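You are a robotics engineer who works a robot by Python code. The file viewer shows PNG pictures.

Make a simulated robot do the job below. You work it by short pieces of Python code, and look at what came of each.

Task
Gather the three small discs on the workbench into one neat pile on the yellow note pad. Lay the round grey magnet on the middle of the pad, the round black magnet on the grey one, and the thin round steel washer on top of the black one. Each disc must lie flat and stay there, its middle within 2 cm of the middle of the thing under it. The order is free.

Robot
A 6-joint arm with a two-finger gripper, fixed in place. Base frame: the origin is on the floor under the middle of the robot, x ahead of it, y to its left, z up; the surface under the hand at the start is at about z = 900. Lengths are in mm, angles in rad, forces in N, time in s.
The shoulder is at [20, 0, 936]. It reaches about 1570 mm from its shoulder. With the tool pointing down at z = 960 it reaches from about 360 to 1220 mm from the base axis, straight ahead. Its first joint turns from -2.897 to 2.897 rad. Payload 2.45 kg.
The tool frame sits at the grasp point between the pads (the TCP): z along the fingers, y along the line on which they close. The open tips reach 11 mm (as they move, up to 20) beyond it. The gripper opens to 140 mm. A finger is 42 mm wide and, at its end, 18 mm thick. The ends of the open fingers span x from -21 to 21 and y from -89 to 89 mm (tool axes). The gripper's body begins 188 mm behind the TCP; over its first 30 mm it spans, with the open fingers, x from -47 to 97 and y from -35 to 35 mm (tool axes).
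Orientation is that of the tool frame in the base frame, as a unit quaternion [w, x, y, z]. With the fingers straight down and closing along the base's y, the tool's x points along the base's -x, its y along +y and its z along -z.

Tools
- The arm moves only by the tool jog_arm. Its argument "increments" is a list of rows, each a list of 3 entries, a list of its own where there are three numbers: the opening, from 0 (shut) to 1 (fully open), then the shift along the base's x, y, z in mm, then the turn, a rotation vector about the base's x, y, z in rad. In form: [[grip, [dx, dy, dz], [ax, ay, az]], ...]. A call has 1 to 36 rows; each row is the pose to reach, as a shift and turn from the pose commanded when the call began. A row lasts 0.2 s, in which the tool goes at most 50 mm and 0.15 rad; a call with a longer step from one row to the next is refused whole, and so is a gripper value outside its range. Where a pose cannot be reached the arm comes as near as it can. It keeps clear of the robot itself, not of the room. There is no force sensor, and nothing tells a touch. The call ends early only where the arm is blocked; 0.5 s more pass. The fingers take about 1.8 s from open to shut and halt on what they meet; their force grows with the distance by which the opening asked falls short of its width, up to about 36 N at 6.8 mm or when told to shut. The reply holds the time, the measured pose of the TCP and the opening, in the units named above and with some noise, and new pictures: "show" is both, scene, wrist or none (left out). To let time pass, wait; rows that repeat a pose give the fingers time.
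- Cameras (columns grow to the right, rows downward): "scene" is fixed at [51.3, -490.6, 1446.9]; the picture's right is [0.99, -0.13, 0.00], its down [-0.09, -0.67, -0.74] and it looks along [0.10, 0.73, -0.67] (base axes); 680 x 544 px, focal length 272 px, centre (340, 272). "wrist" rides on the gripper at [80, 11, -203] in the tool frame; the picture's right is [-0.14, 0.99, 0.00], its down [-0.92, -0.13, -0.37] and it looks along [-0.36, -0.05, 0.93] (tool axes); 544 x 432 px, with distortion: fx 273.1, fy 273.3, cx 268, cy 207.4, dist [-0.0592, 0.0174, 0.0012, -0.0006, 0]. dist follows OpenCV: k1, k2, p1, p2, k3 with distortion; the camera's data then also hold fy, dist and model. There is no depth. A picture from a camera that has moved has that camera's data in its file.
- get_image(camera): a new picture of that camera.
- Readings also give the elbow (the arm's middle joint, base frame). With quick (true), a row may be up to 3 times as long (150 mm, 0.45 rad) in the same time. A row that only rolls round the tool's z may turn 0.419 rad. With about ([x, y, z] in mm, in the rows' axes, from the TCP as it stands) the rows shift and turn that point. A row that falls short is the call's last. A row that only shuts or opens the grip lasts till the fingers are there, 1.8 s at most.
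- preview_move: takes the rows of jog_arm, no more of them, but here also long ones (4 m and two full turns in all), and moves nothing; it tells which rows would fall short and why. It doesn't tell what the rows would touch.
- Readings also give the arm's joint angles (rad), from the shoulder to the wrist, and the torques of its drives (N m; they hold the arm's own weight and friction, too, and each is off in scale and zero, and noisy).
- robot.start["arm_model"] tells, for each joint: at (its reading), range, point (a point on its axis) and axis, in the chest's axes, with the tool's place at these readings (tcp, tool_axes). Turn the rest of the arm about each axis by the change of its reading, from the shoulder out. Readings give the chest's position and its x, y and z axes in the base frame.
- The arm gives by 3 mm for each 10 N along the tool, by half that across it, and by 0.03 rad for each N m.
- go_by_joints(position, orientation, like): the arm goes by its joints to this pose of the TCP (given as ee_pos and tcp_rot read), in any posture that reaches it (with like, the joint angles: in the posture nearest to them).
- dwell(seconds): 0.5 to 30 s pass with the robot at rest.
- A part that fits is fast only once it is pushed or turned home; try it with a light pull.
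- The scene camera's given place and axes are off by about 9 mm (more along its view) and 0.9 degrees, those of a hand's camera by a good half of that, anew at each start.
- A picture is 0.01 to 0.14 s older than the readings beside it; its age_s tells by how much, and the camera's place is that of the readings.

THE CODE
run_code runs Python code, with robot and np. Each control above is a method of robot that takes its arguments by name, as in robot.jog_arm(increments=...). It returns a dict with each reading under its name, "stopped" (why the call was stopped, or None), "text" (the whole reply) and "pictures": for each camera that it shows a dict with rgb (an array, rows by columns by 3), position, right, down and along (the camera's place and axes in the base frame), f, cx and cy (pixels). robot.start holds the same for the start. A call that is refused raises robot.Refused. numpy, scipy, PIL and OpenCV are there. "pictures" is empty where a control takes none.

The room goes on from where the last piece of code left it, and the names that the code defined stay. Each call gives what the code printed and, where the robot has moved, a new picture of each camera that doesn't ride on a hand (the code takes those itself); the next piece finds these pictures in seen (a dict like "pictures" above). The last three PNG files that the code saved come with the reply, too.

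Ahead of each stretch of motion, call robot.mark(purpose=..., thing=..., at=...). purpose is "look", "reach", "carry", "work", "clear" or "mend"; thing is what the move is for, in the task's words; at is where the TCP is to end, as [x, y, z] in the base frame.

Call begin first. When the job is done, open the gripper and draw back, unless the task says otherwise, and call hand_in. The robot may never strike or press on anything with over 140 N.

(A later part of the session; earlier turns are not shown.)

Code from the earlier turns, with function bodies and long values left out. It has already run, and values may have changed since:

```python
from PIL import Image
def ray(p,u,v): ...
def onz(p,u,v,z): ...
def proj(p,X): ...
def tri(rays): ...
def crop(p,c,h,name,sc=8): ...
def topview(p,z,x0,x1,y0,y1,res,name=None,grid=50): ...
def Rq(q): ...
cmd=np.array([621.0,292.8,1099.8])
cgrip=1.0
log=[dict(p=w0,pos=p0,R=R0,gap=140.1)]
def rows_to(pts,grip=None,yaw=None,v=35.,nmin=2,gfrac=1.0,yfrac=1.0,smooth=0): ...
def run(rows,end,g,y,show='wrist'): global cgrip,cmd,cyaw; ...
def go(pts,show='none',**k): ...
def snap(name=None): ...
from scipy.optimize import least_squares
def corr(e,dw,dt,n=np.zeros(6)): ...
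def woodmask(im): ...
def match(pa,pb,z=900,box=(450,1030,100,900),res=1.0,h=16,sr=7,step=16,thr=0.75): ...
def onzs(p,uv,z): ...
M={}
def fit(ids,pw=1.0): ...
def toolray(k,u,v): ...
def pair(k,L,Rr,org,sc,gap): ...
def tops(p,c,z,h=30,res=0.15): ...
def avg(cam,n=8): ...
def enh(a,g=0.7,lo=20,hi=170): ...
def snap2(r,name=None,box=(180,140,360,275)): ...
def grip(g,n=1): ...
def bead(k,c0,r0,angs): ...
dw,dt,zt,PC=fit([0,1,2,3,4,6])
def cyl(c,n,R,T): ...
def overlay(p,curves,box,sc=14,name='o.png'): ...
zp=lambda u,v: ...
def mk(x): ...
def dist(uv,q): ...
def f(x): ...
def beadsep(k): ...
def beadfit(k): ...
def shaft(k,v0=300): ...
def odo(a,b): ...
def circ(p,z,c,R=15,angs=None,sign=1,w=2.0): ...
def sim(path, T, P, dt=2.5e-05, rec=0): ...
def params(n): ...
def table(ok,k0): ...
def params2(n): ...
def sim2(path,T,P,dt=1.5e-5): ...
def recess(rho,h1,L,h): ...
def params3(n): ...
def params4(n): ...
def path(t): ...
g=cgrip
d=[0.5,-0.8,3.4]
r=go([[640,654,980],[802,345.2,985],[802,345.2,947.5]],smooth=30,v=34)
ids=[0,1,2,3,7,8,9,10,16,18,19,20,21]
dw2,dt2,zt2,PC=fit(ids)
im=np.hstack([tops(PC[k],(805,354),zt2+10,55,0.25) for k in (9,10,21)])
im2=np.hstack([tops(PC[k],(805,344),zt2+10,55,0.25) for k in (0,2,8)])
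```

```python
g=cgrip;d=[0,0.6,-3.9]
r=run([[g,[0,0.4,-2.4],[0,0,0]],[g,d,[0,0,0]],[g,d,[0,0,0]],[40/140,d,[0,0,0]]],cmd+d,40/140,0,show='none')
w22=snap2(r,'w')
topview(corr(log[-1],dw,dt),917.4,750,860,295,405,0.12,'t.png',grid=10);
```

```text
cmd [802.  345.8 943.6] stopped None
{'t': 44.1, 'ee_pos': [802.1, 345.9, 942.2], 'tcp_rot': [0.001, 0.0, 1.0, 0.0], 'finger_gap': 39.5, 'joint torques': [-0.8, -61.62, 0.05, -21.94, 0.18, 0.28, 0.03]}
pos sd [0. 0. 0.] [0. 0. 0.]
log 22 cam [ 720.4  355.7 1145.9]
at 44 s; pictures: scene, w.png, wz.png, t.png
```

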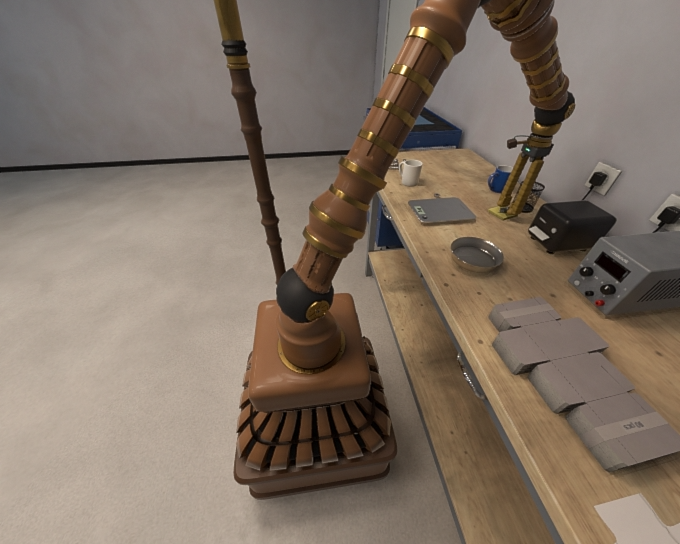

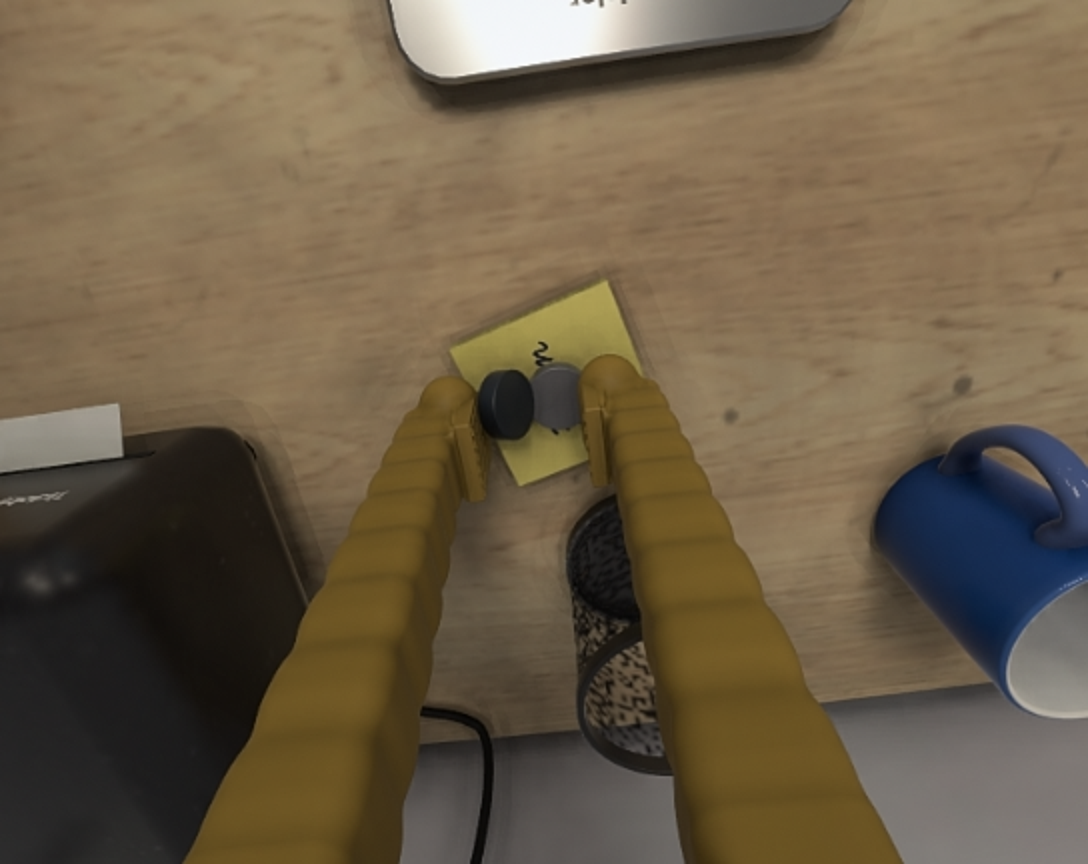

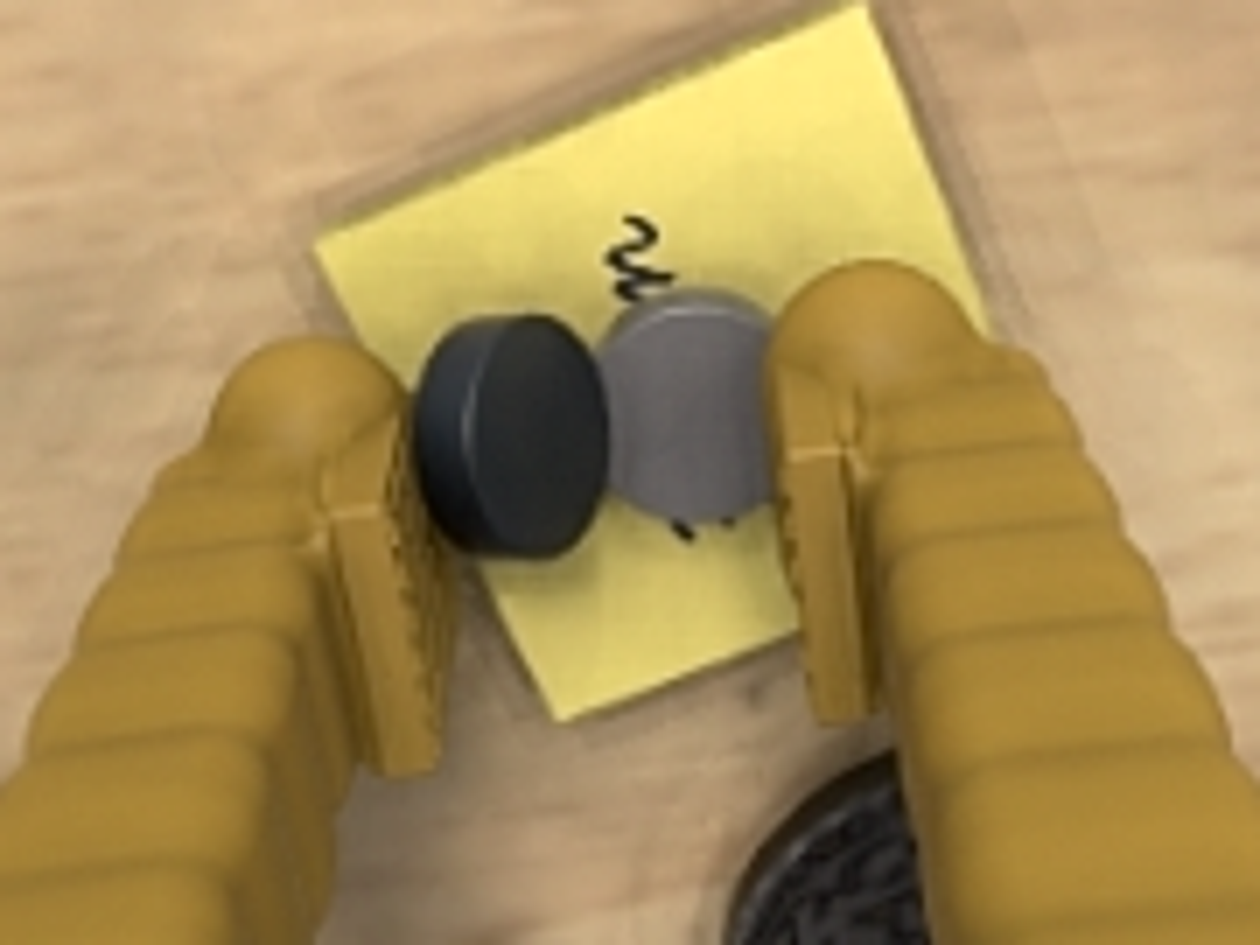

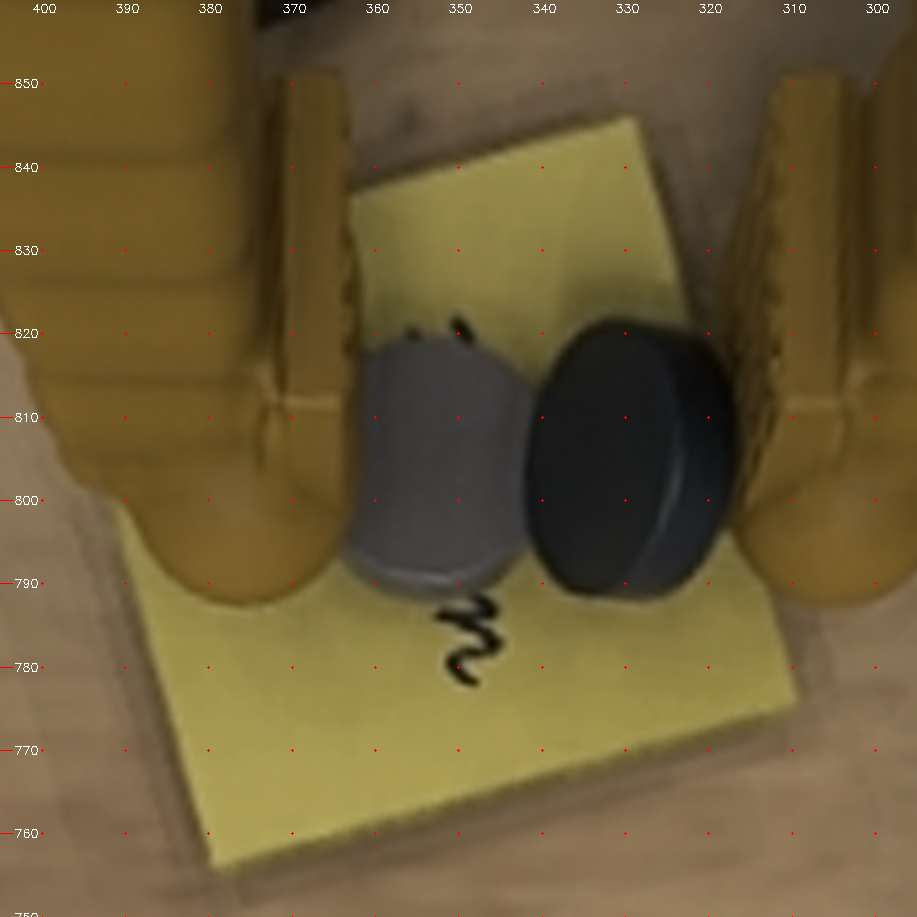

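```python
p=avg('wrist',6);print('change',np.abs(p['rgb'].astype(float)-w22['rgb'])[180:240,235:290].mean(),p['position'])
log[22]['p']=p
for pr in ((21,22),(10,22),(9,22),(8,22)):
    M[pr]=match(corr(log[pr[0]],dw,dt),corr(log[pr[1]],dw,dt),box=(450,1030,100,950),step=28)
import io,contextlib
with contextlib.redirect_stdout(io.StringIO()): dw2,dt2,zt2,PC=fit([0,1,8,9,10,21,22])
print(zt2,PC[22]['position'],PC[21]['position'])
pc=PC[22]
def mk(x): 
    n=np.array([np.sin(x[4]),np.cos(x[3]),np.sin(x[3])]);return cyl(x[:3],n,14.9,8.1)
face=[zp(*q) for q in ((530,314),(570,330),(598,370),(609,430),(600,500),(575,545),(540,558),(500,538),(474,490),(466,420),(476,365),(500,325))]
back=[zp(*q) for q in ((470,316),(440,340),(420,385),(415,440),(428,500),(455,545))]
def f(x):
    A,B=[proj(pc,c) for c in mk(x)]
    return [dist(A,q) for q in face]+[dist(B,q) for q in back]
s=least_squares(f,[804,331,925,0.5,0.0]);print(s.x.round(3),np.degrees(s.x[3]),s.fun.round(2))
A,B=mk(s.x);print('low',B[B[:,2].argmin()],A[A[:,2].argmin()],'high',A[A[:,2].argmax()],B[B[:,2].argmax()])
print('grey',circ(pc,zt2+18.1,(805,353),14.9,np.r_[-50:30:5,130:230:5],sign=1,w=2.5))
a=overlay(pc,mk(s.x),(215,165,305,240),name='o.png')
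Image.fromarray(enh(p['rgb'],0.5,5,170)).crop((215,165,305,240)).resize((1260,1050),Image.BICUBIC).save('b.png')
sb=avg('scene');Image.fromarray(enh(sb['rgb'],1,10,200)).crop((475,185,535,230)).resize((1200,900),Image.LANCZOS).save('s.png')
```

```text
pos sd [0. 0. 0.] [0. 0. 0.]
change 1.5660606060606062 [ 720.4  355.7 1145.9]
900.0285448402065 [ 721.23898766  356.16275235 1146.36354941] [ 720.57170269  355.73382932 1150.53055109]
[ 8.02086e+02  3.31808e+02  9.26497e+02  5.30000e-01 -1.12000e-01] 30.355890592076307 [0.16 0.19 0.13 0.1  0.12 0.21 0.09 0.26 0.23 0.08 0.17 0.33 0.39 0.03
 0.28 0.4  0.44 0.09]
low [801.37434269 335.7290738  911.58000982] [800.47202632 342.67508508 915.64802561] high [802.79699308 327.88644028 941.41487475] [803.69930944 320.940429   937.34685896]
grey [804.92 354.58  15.98]
pos sd [0. 0. 0.] [0. 0. 0.]
at 44 s; pictures: o.png, b.png, s.png
```

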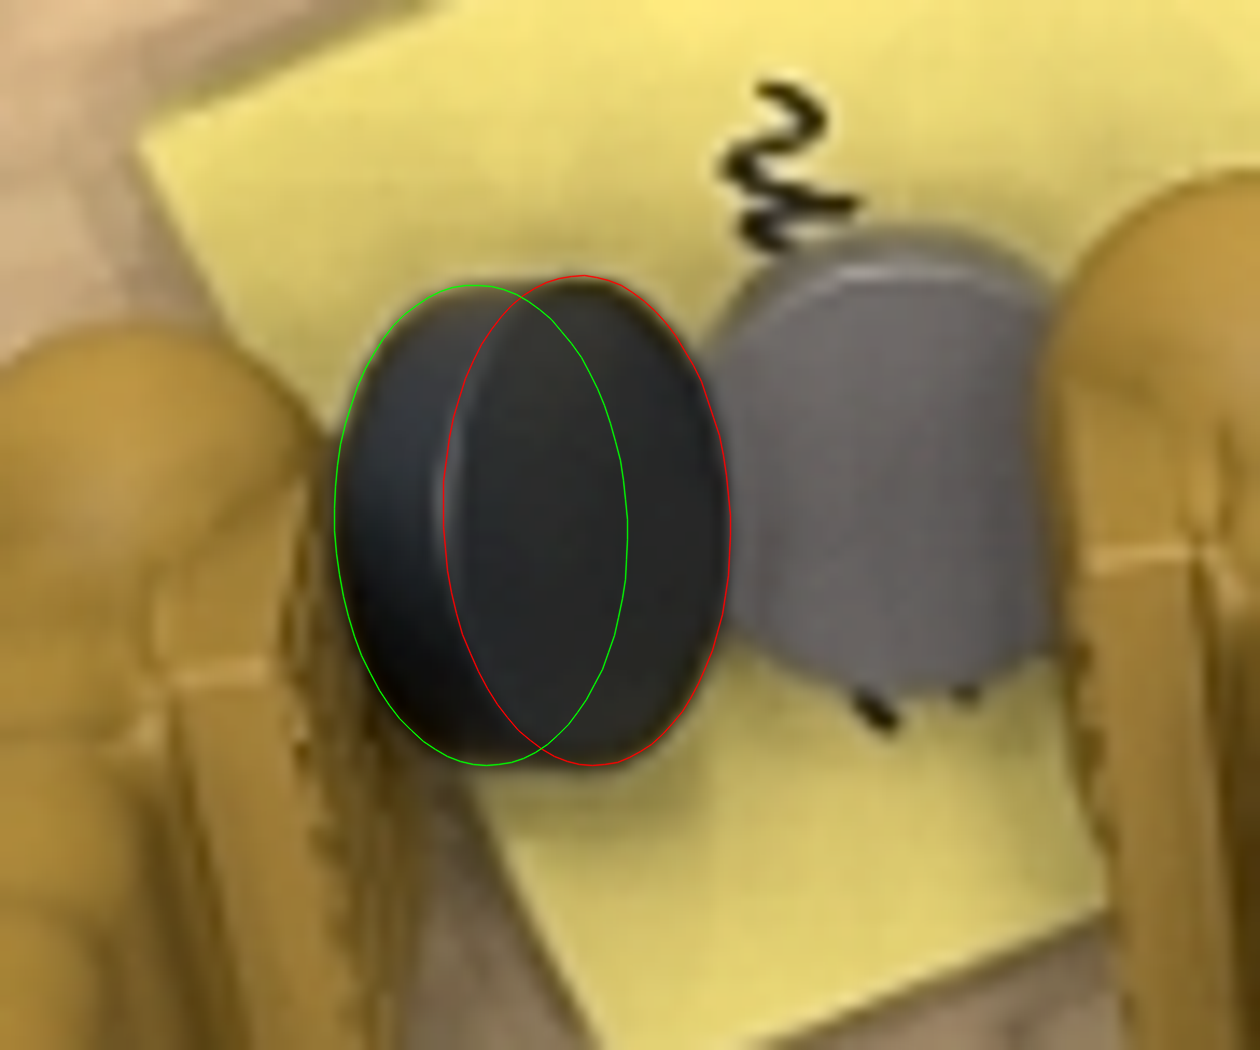

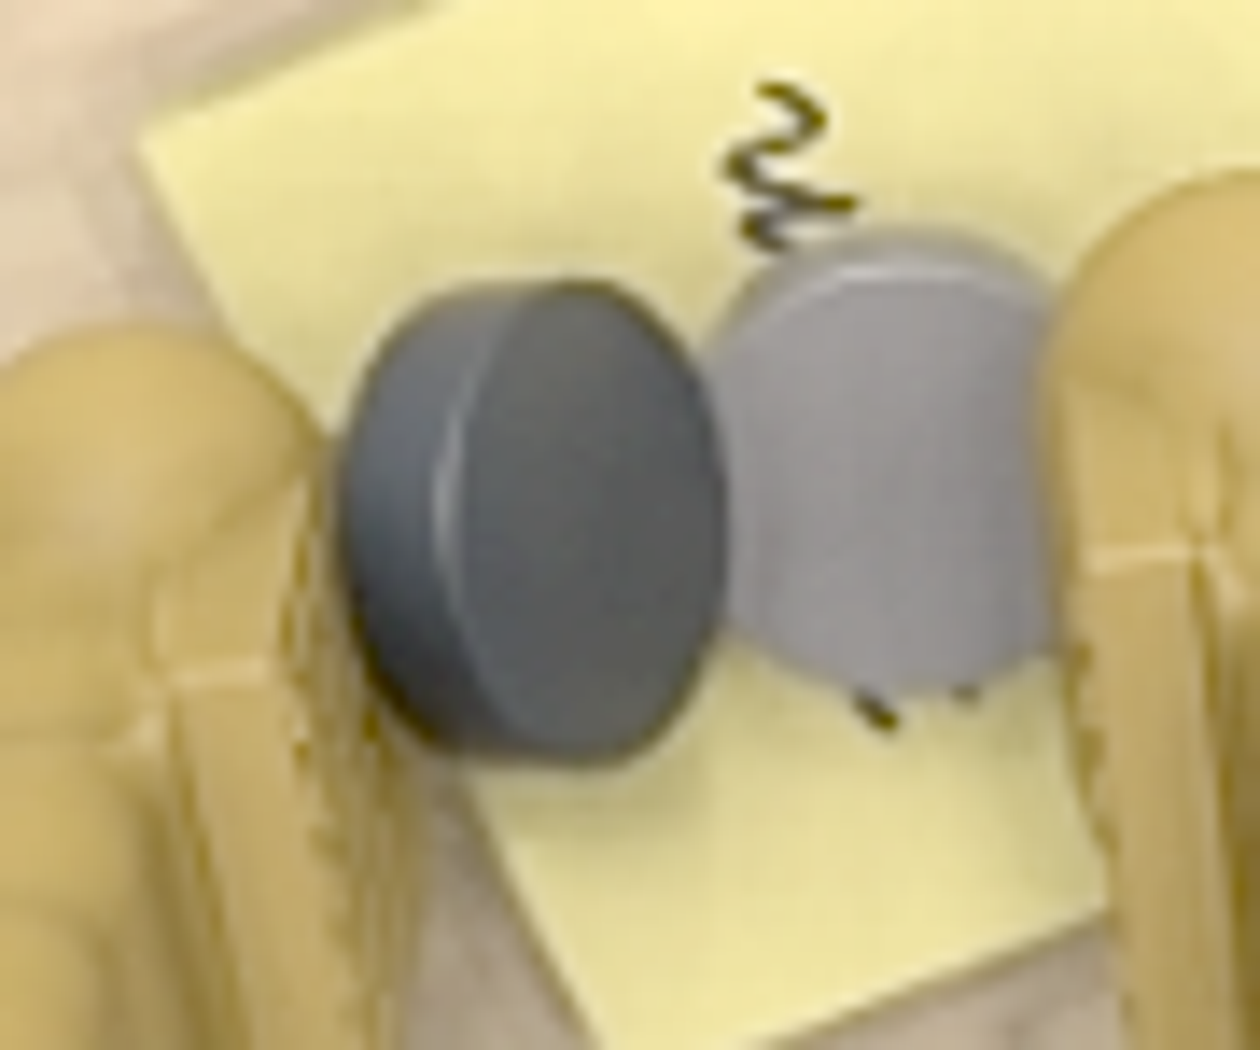

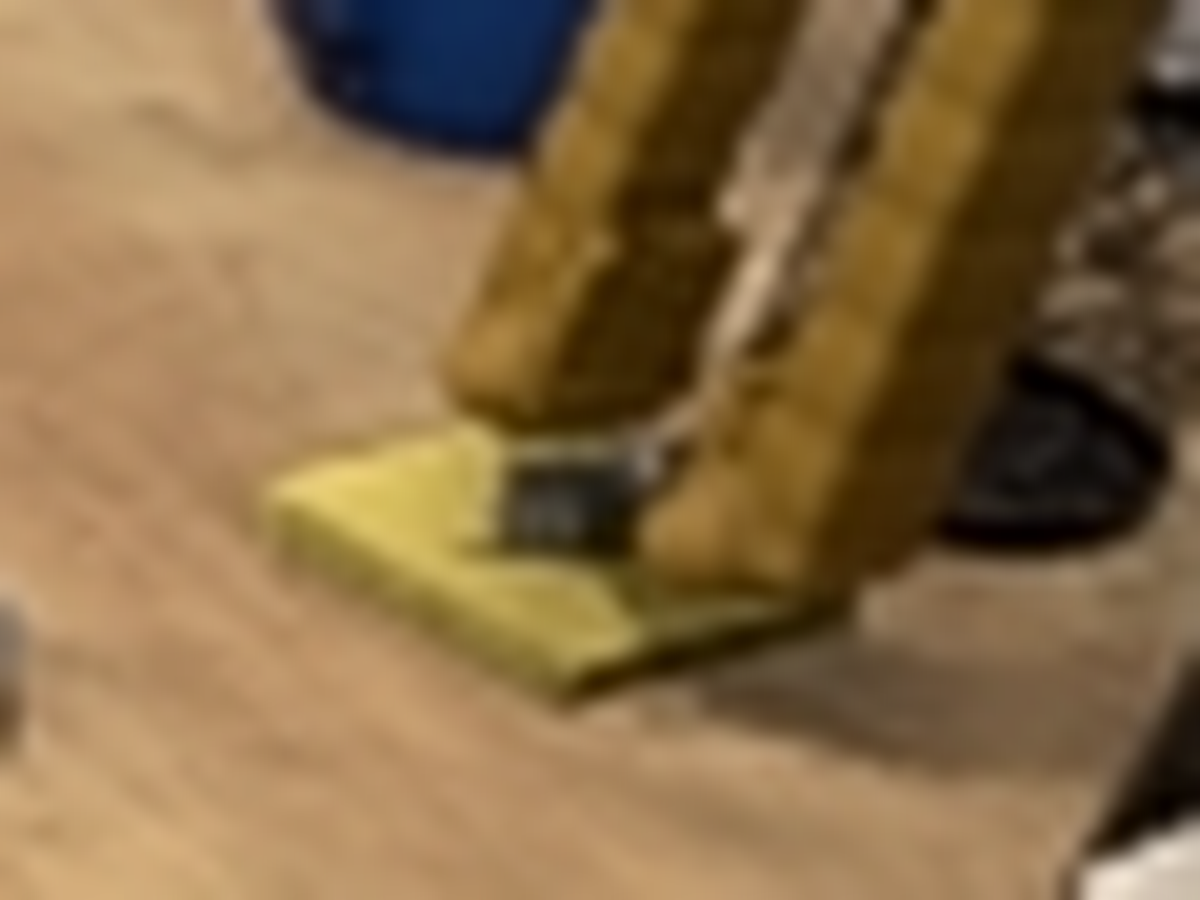

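```python
robot.mark(purpose='mend',thing='round black magnet',at=[802,372,956])
pts=[(1.2,1.1),(3.6,2.7),(6.5,4.2),(9.6,5.4),(12.5,6.4),(14.8,7.0)]
rows=[[cgrip,[0,y,z],[0,0,0]] for y,z in pts]
r=run(rows,cmd+[0,*pts[-1]],cgrip,0,show='none')
w23=snap2(r,'w')
topview(corr(log[-1],dw,dt),917.4,750,860,295,405,0.12,'t.png',grid=10);
```

```text
cmd [802.  360.6 950.6] stopped None
{'t': 45.7, 'ee_pos': [802.1, 360.5, 950.8], 'tcp_rot': [0.0, 0.0, 1.0, -0.002], 'finger_gap': 39.5, 'joint torques': [0.04, -61.44, -0.14, -20.52, 0.07, 0.18, -0.03]}
pos sd [0. 0. 0.] [0. 0. 0.]
log 23 cam [ 720.9  371.1 1154.9]
at 46 s; pictures: scene, w.png, wz.png, t.png
```

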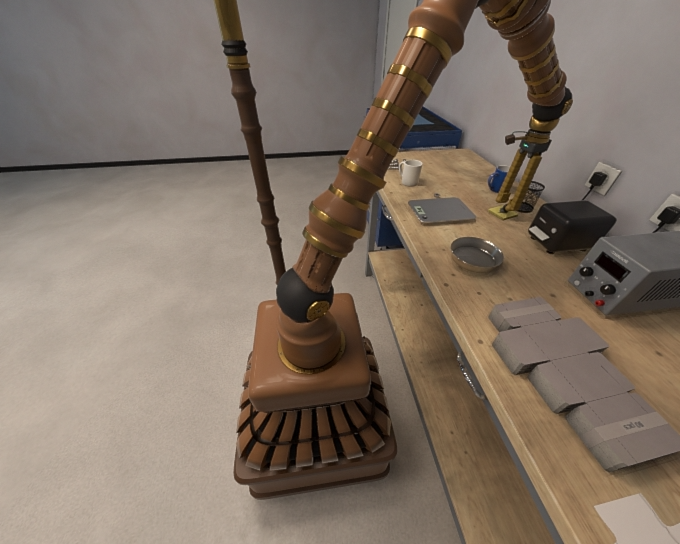

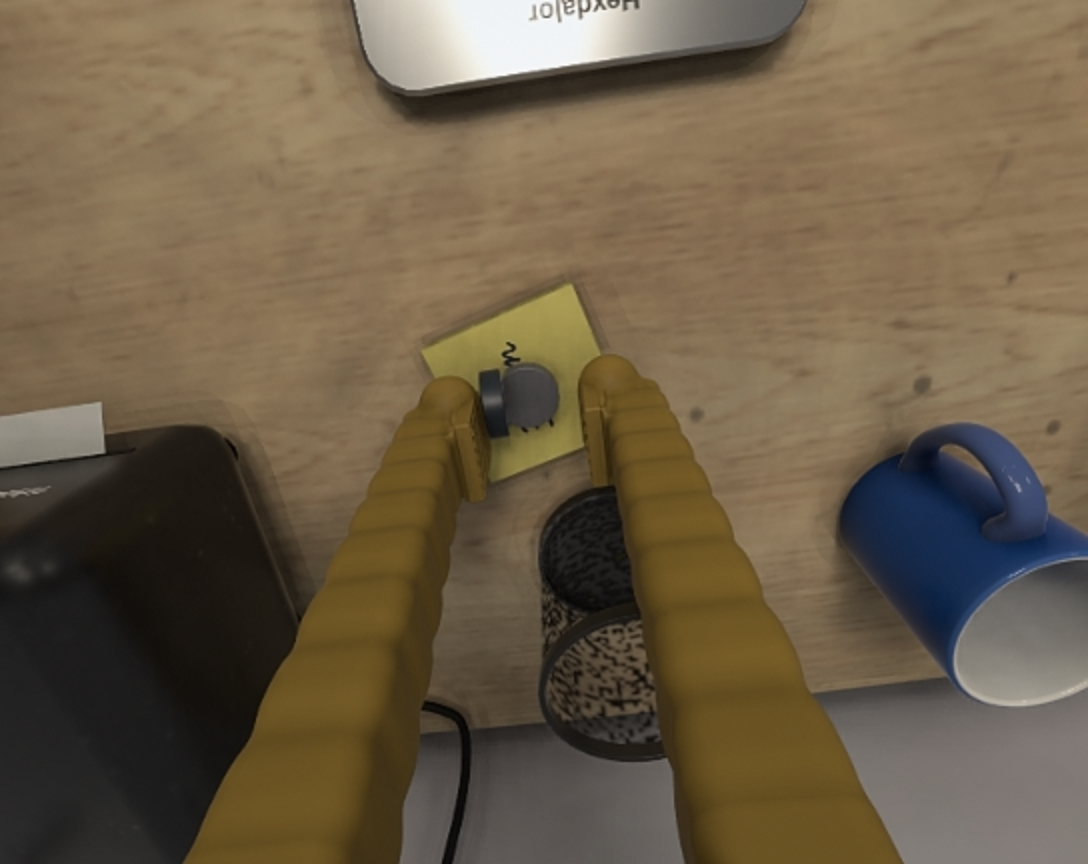

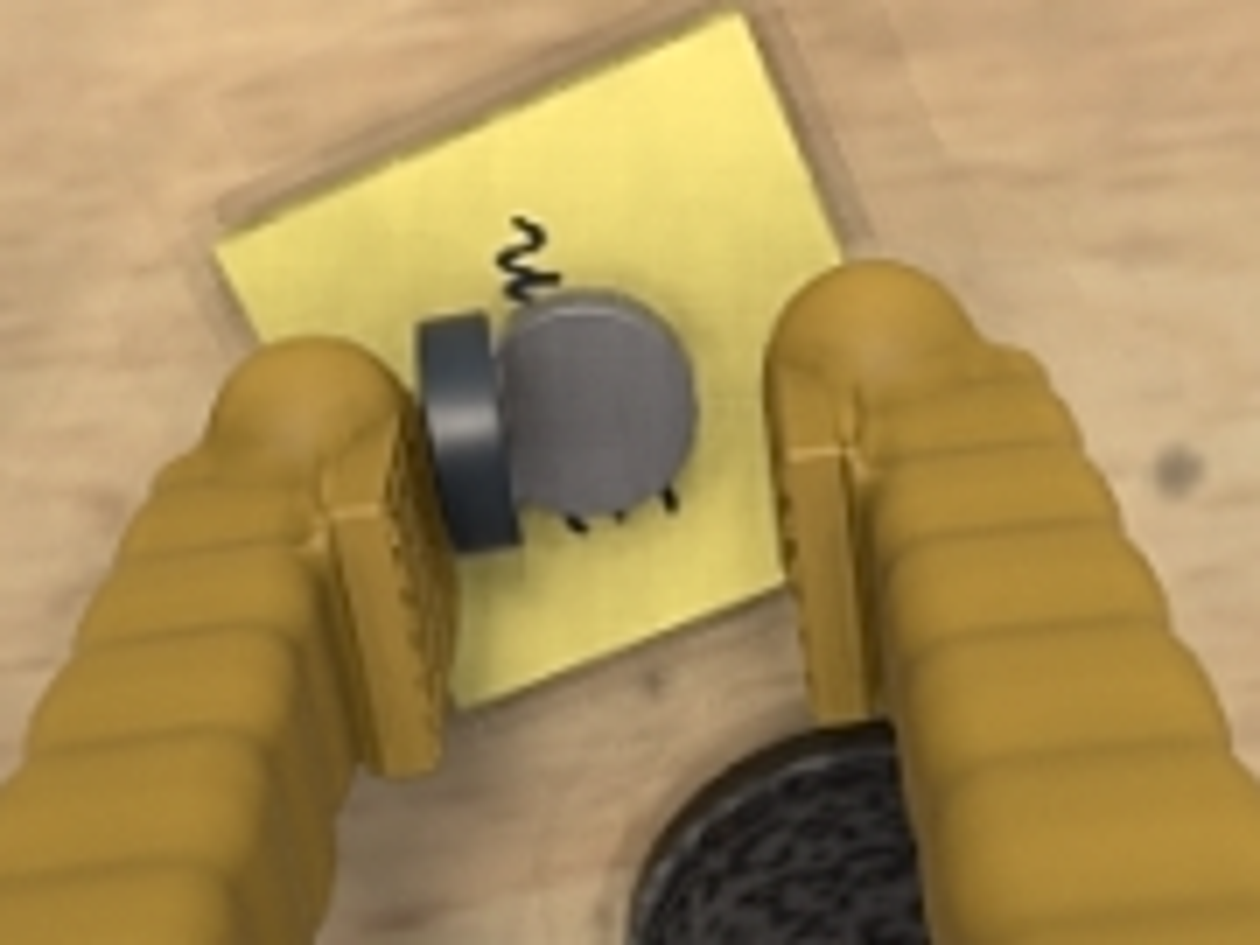

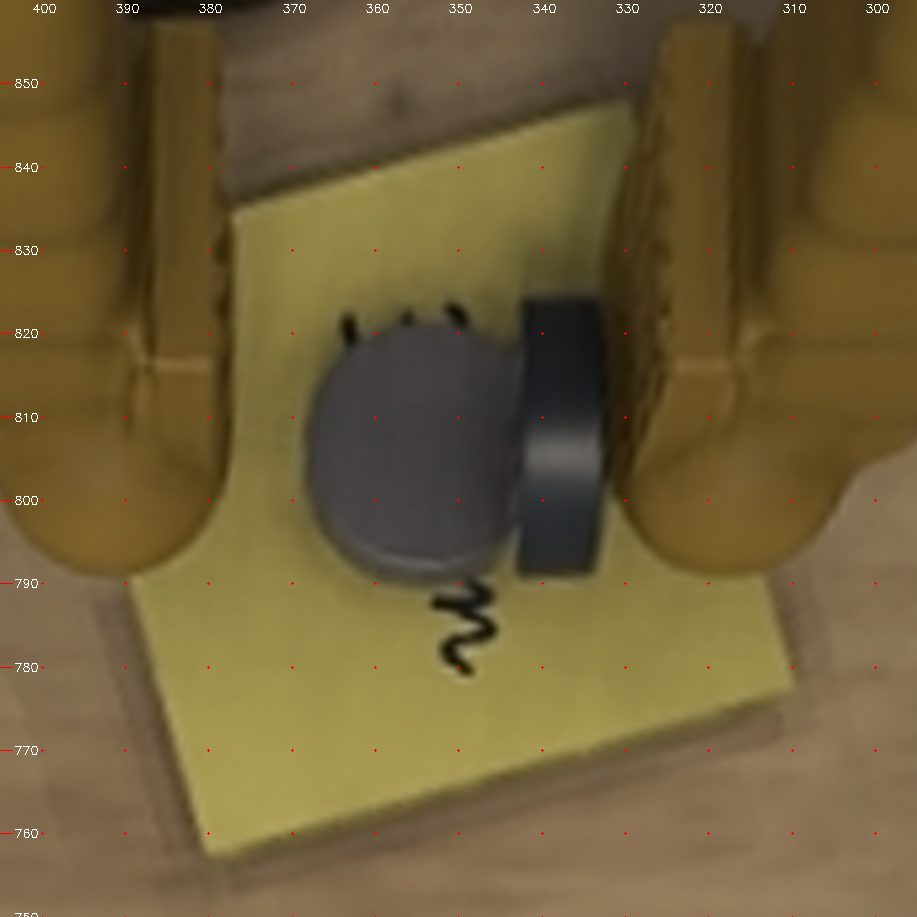

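```python
pts=[(1.8,1.2),(4.2,2.6),(6.8,3.7),(9,4.3)]
rows=[[cgrip,[0,y,z],[0,0,0]] for y,z in pts]
r=run(rows,cmd+[0,*pts[-1]],cgrip,0,show='none')
w24=snap2(r,'w')
topview(corr(log[-1],dw,dt),925.5,750,860,300,410,0.12,'t.png',grid=10);
```

```text
cmd [802.  369.6 954.9] stopped None
{'t': 46.8, 'ee_pos': [802.7, 368.8, 955.0], 'tcp_rot': [0.0, 0.0, 1.0, -0.002], 'finger_gap': 39.5, 'joint torques': [-0.42, -60.67, -0.7, -21.89, -0.15, 0.49, 0.17]}
pos sd [0. 0. 0.] [0. 0. 0.]
log 24 cam [ 722.   381.5 1158.4]
at 47 s; pictures: scene, w.png, wz.png, t.png
```

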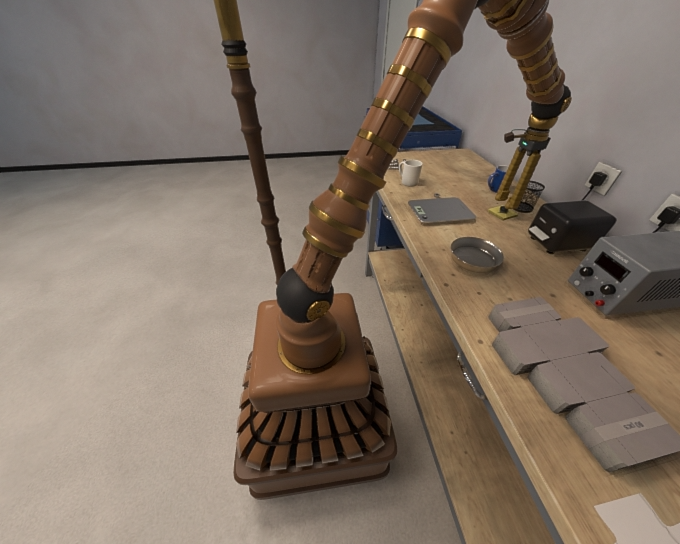

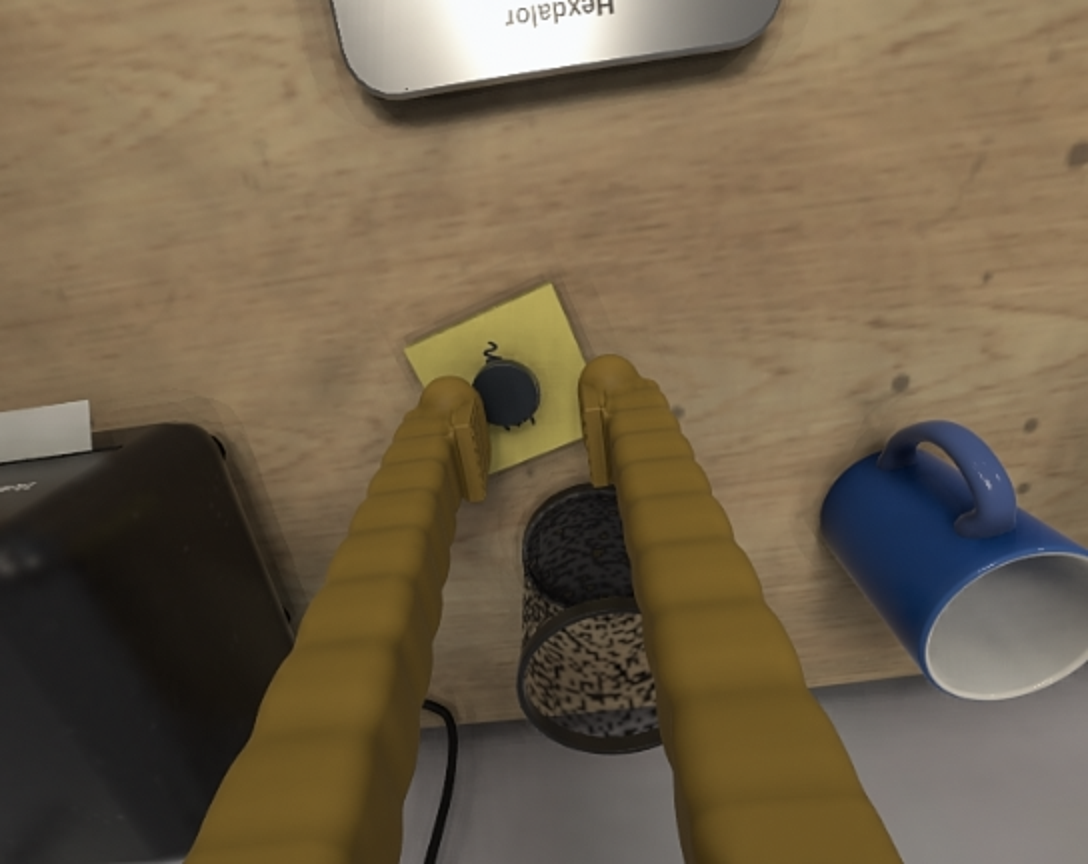

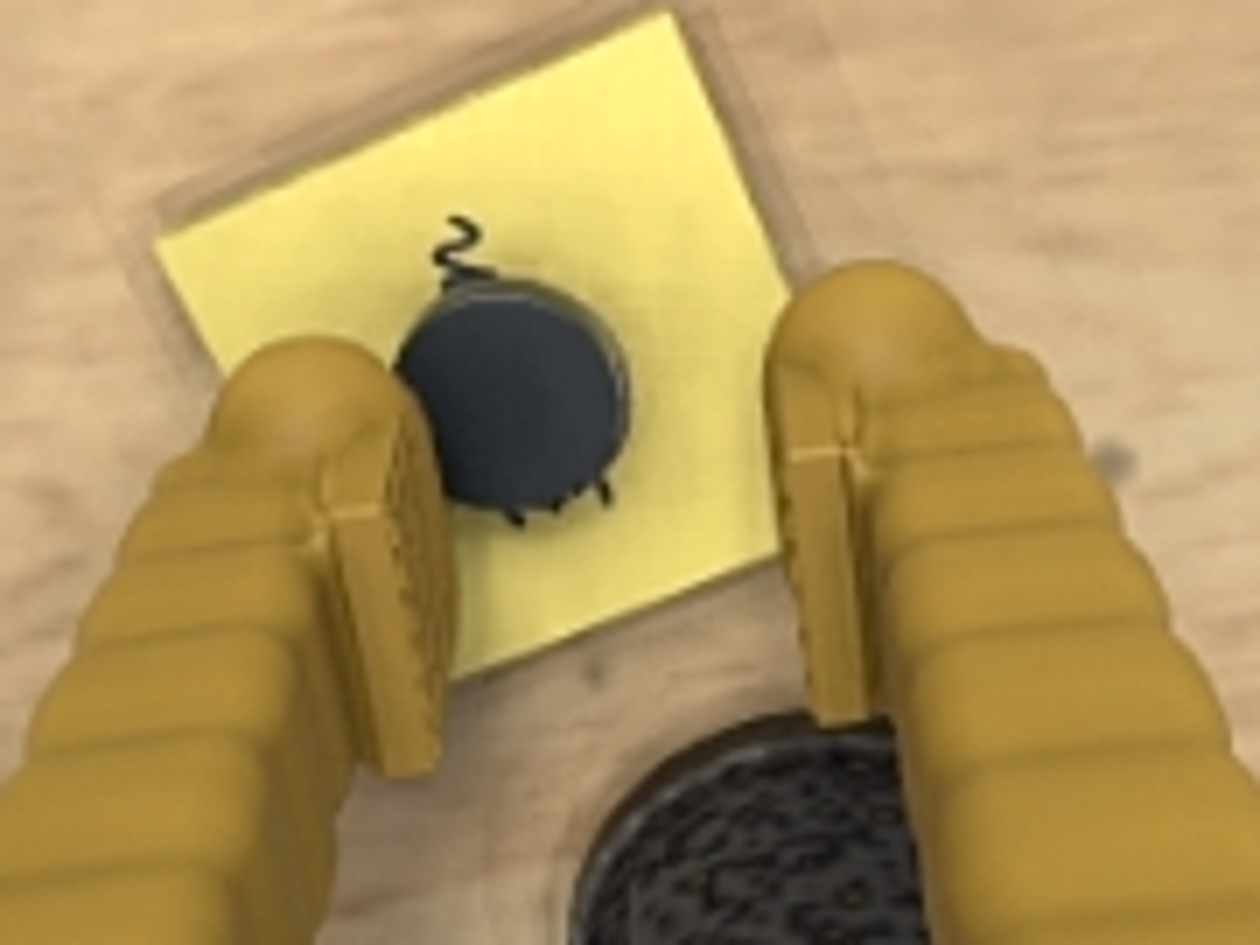

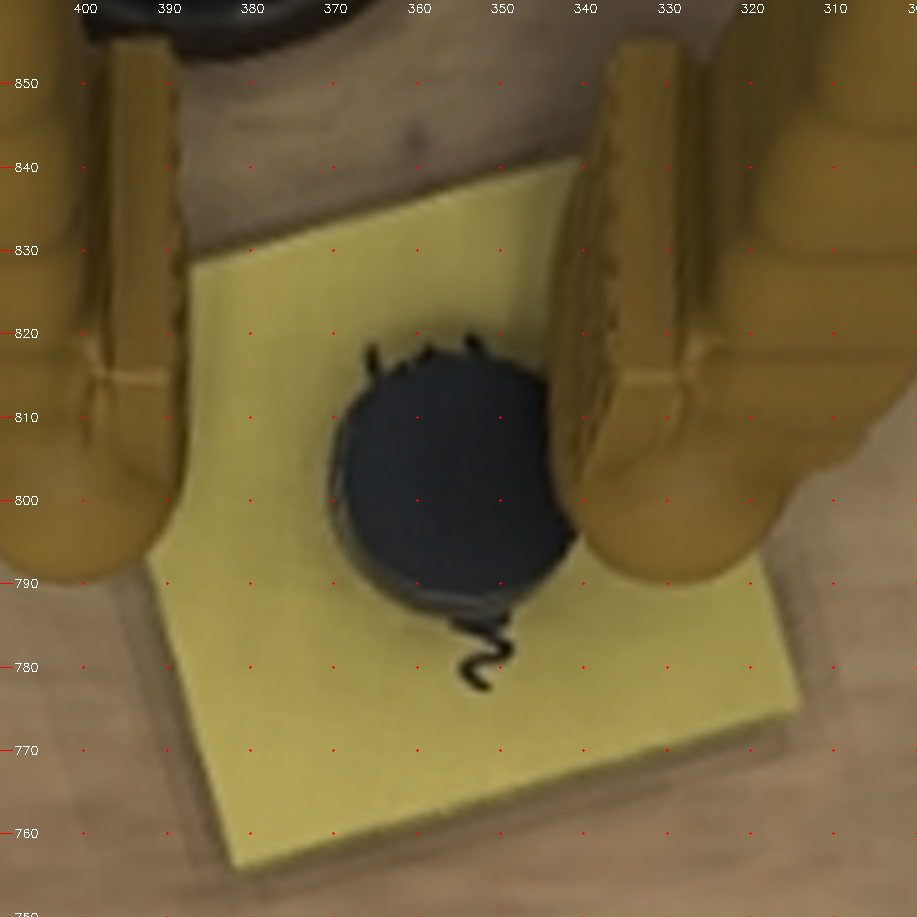

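```python
with contextlib.redirect_stdout(io.StringIO()): dw2,dt2,zt2,PC=fit([0,1,2,3,7,8,9,10,16,18,19,20,21])
im=np.vstack([np.hstack([topview(PC[k],zt2+h,570,690,460,555,0.25,grid=10) for k in (0,3,7,20)]) for h in (0,18)])
Image.fromarray(im).save('c.png')
```

```text
at 47 s; pictures: c.png
```

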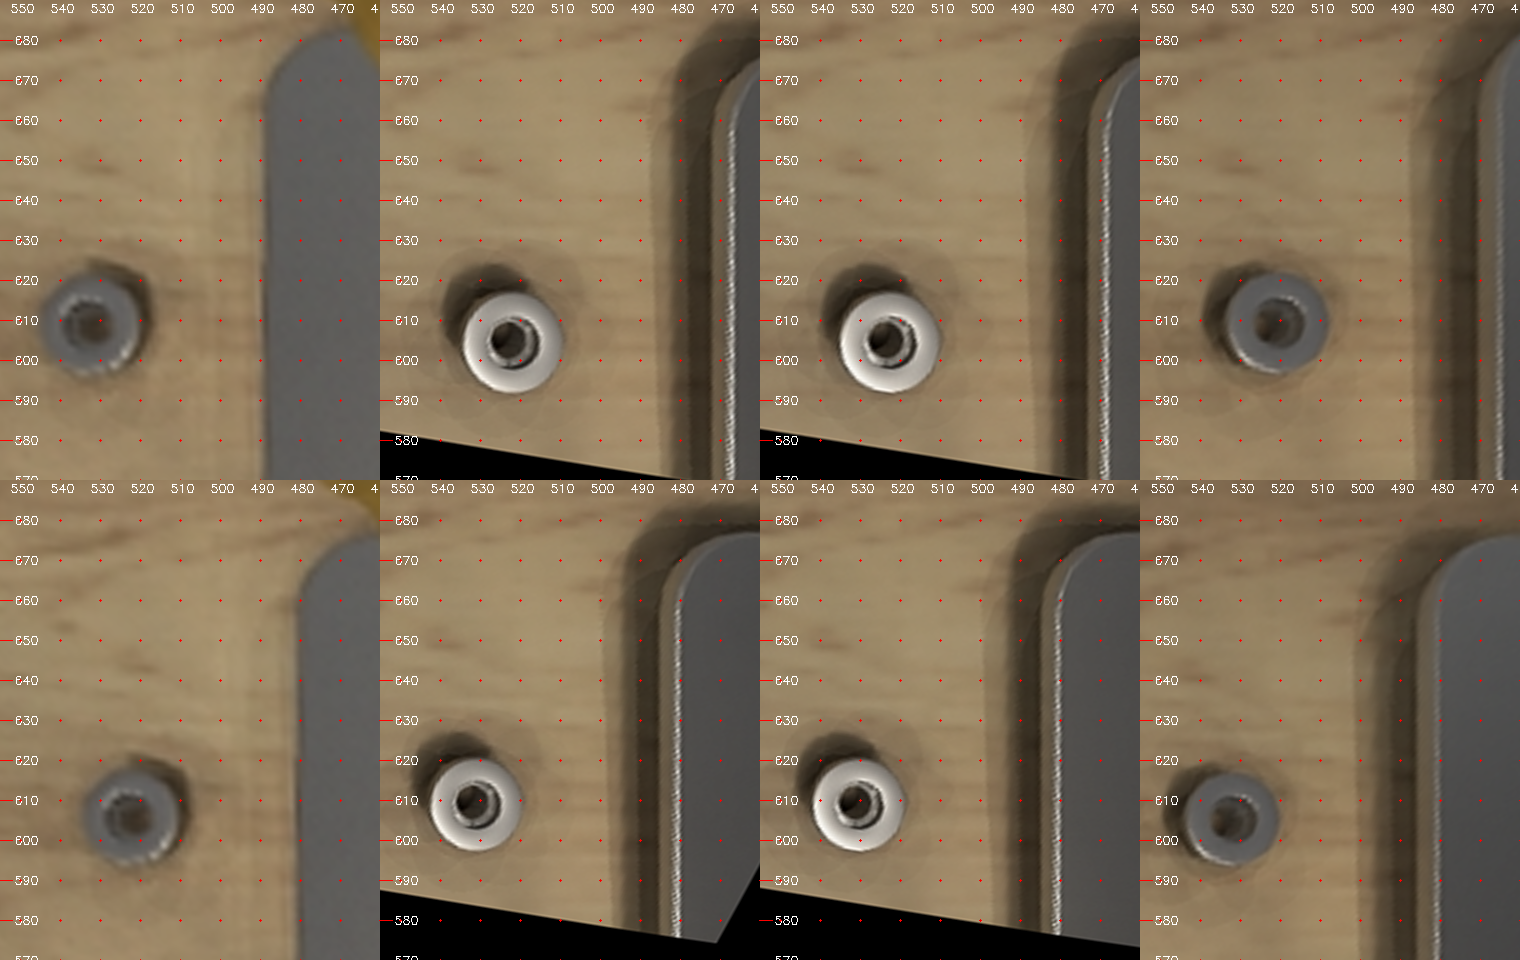

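```python
robot.mark(purpose='reach',thing='thin round steel washer',at=[603.5,530,919])
rw=rows_to([[798,373,980],[603.5,530,978],[603.5,530,940]],smooth=28,v=36)
g=30.5/140
rows=[[g if i>=2 else cgrip,q[1],q[2]] for i,q in enumerate(rw[0])]
r=run(rows,rw[1],g,0,show='none')
w25=snap2(r,'w')
topview(corr(log[-1],dw,dt),909.7,560,660,470,580,0.12,'t.png',grid=10);
```

```text
cmd [603.5 530.  940. ] stopped None
{'t': 49.5, 'ee_pos': [600.7, 531.8, 941.2], 'tcp_rot': [0.0, 0.0, 1.0, -0.002], 'finger_gap': 30.3, 'joint torques': [-0.12, -54.53, 0.12, -22.08, 0.08, 0.31, -0.16]}
pos sd [0. 0. 0.] [0. 0. 0.]
log 25 cam [ 520.7  543.7 1143.6]
at 49 s; pictures: scene, w.png, wz.png, t.png
```

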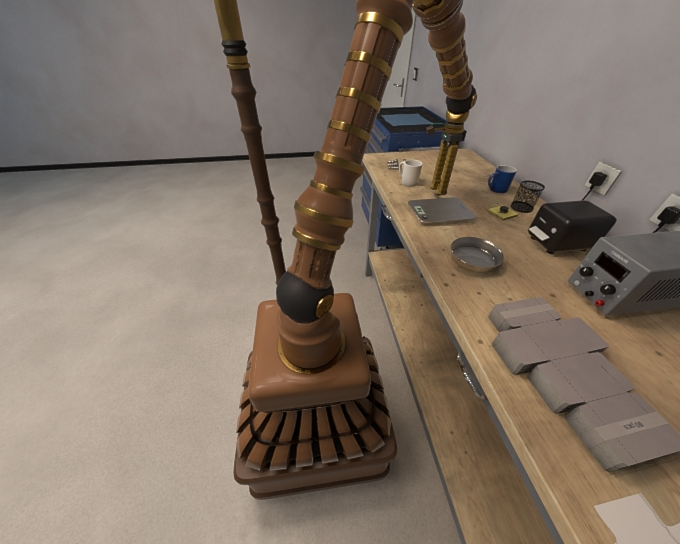

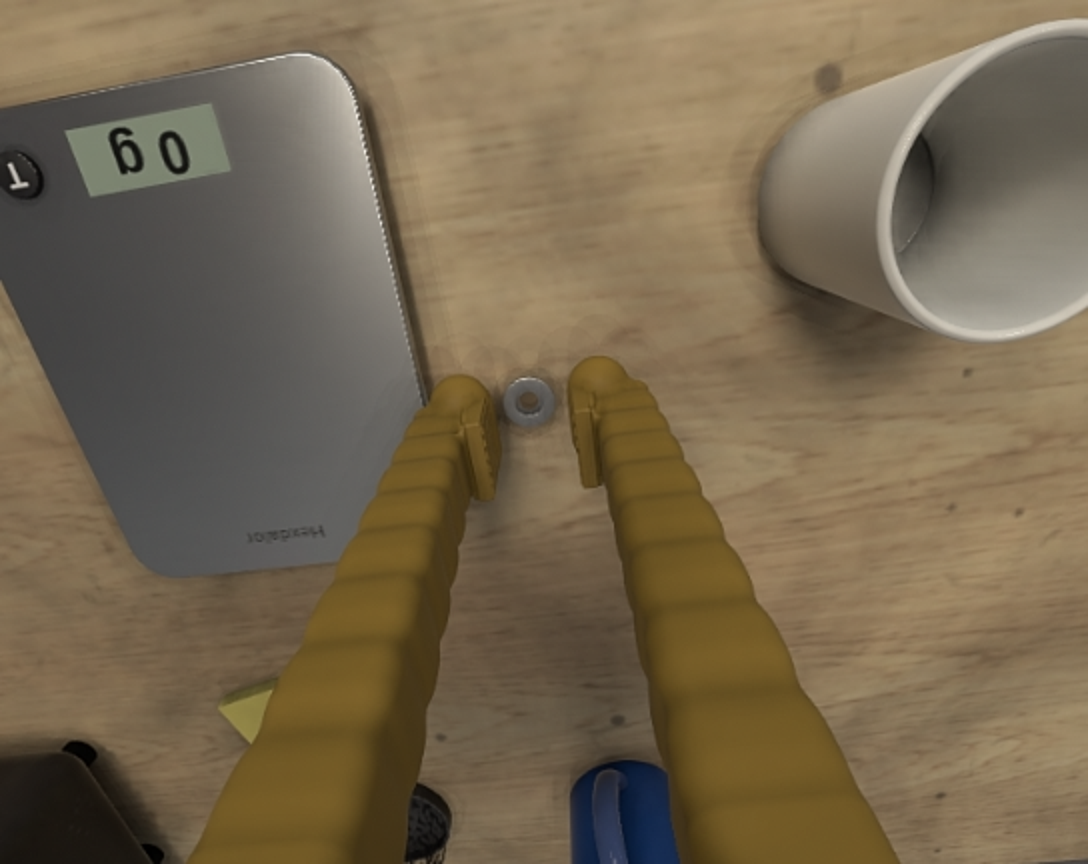

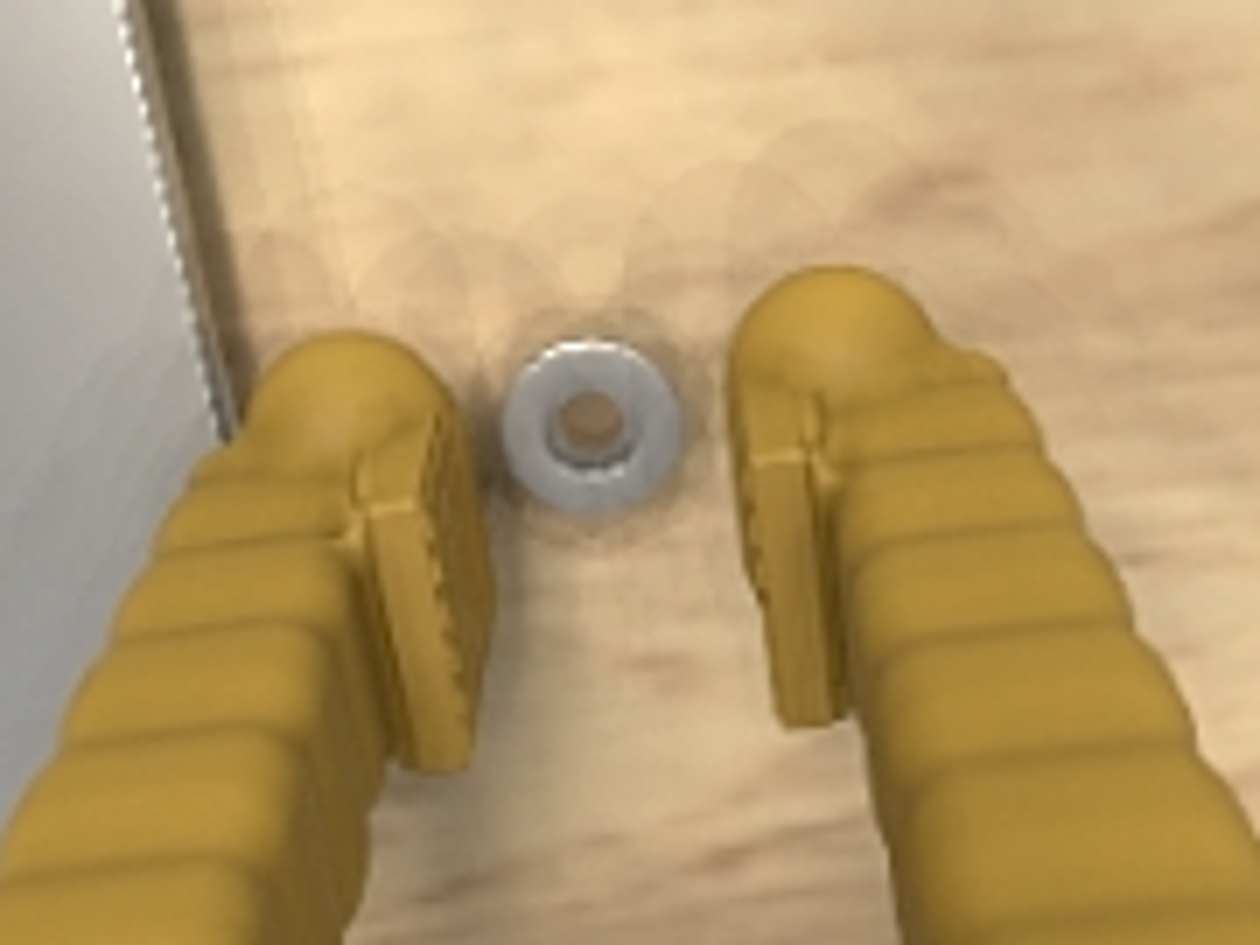

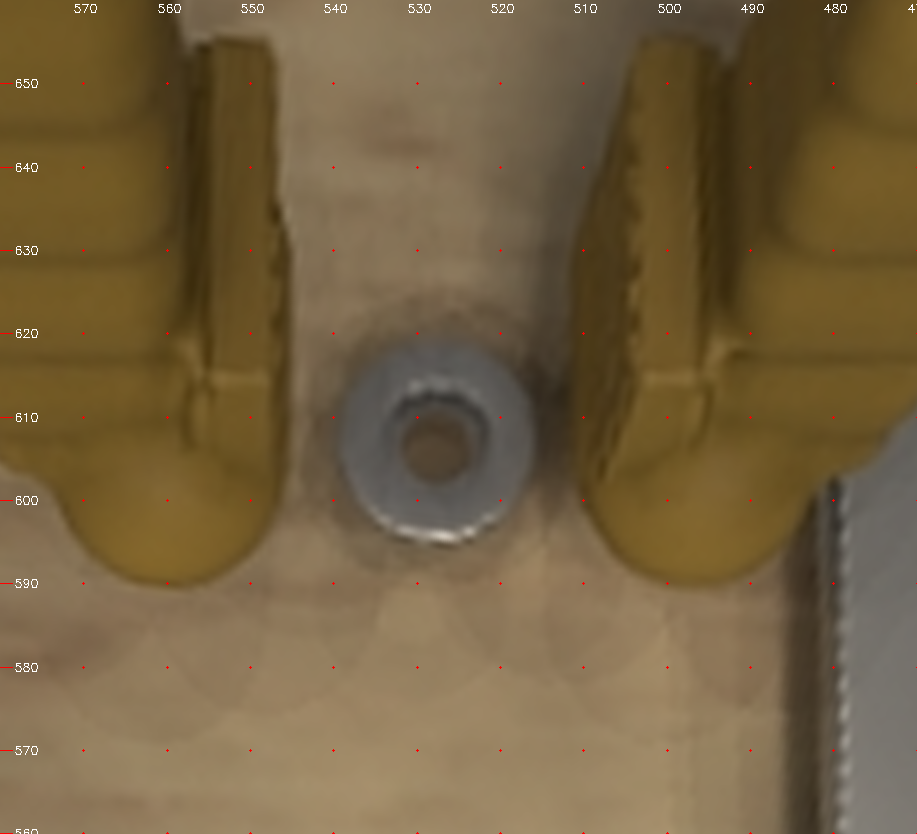

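```python
pts=[(604,529,935),(604.5,528.4,928),(604.5,528.4,922.5),(604.5,528.4,919.2)]
rows=[[cgrip,[float(a) for a in np.array(q)-cmd],[0,0,0]] for q in pts]
r=run(rows,pts[-1],cgrip,0,show='none')
w26=snap2(r,'w',box=(200,160,335,260))
topview(corr(log[-1],dw,dt),909.7,570,650,480,580,0.1,'t.png',grid=10);
```

```text
cmd [604.5 528.4 919.2] stopped None
{'t': 50.7, 'ee_pos': [603.0, 529.7, 919.8], 'tcp_rot': [-0.001, -0.001, 1.0, 0.0], 'finger_gap': 30.3, 'joint torques': [0.52, -52.6, -0.26, -19.12, -0.23, -0.09, -0.2]}
pos sd [0. 0. 0.] [0. 0. 0.]
log 26 cam [ 522.5  541.5 1123.3]
at 51 s; pictures: scene, w.png, wz.png, t.png
```

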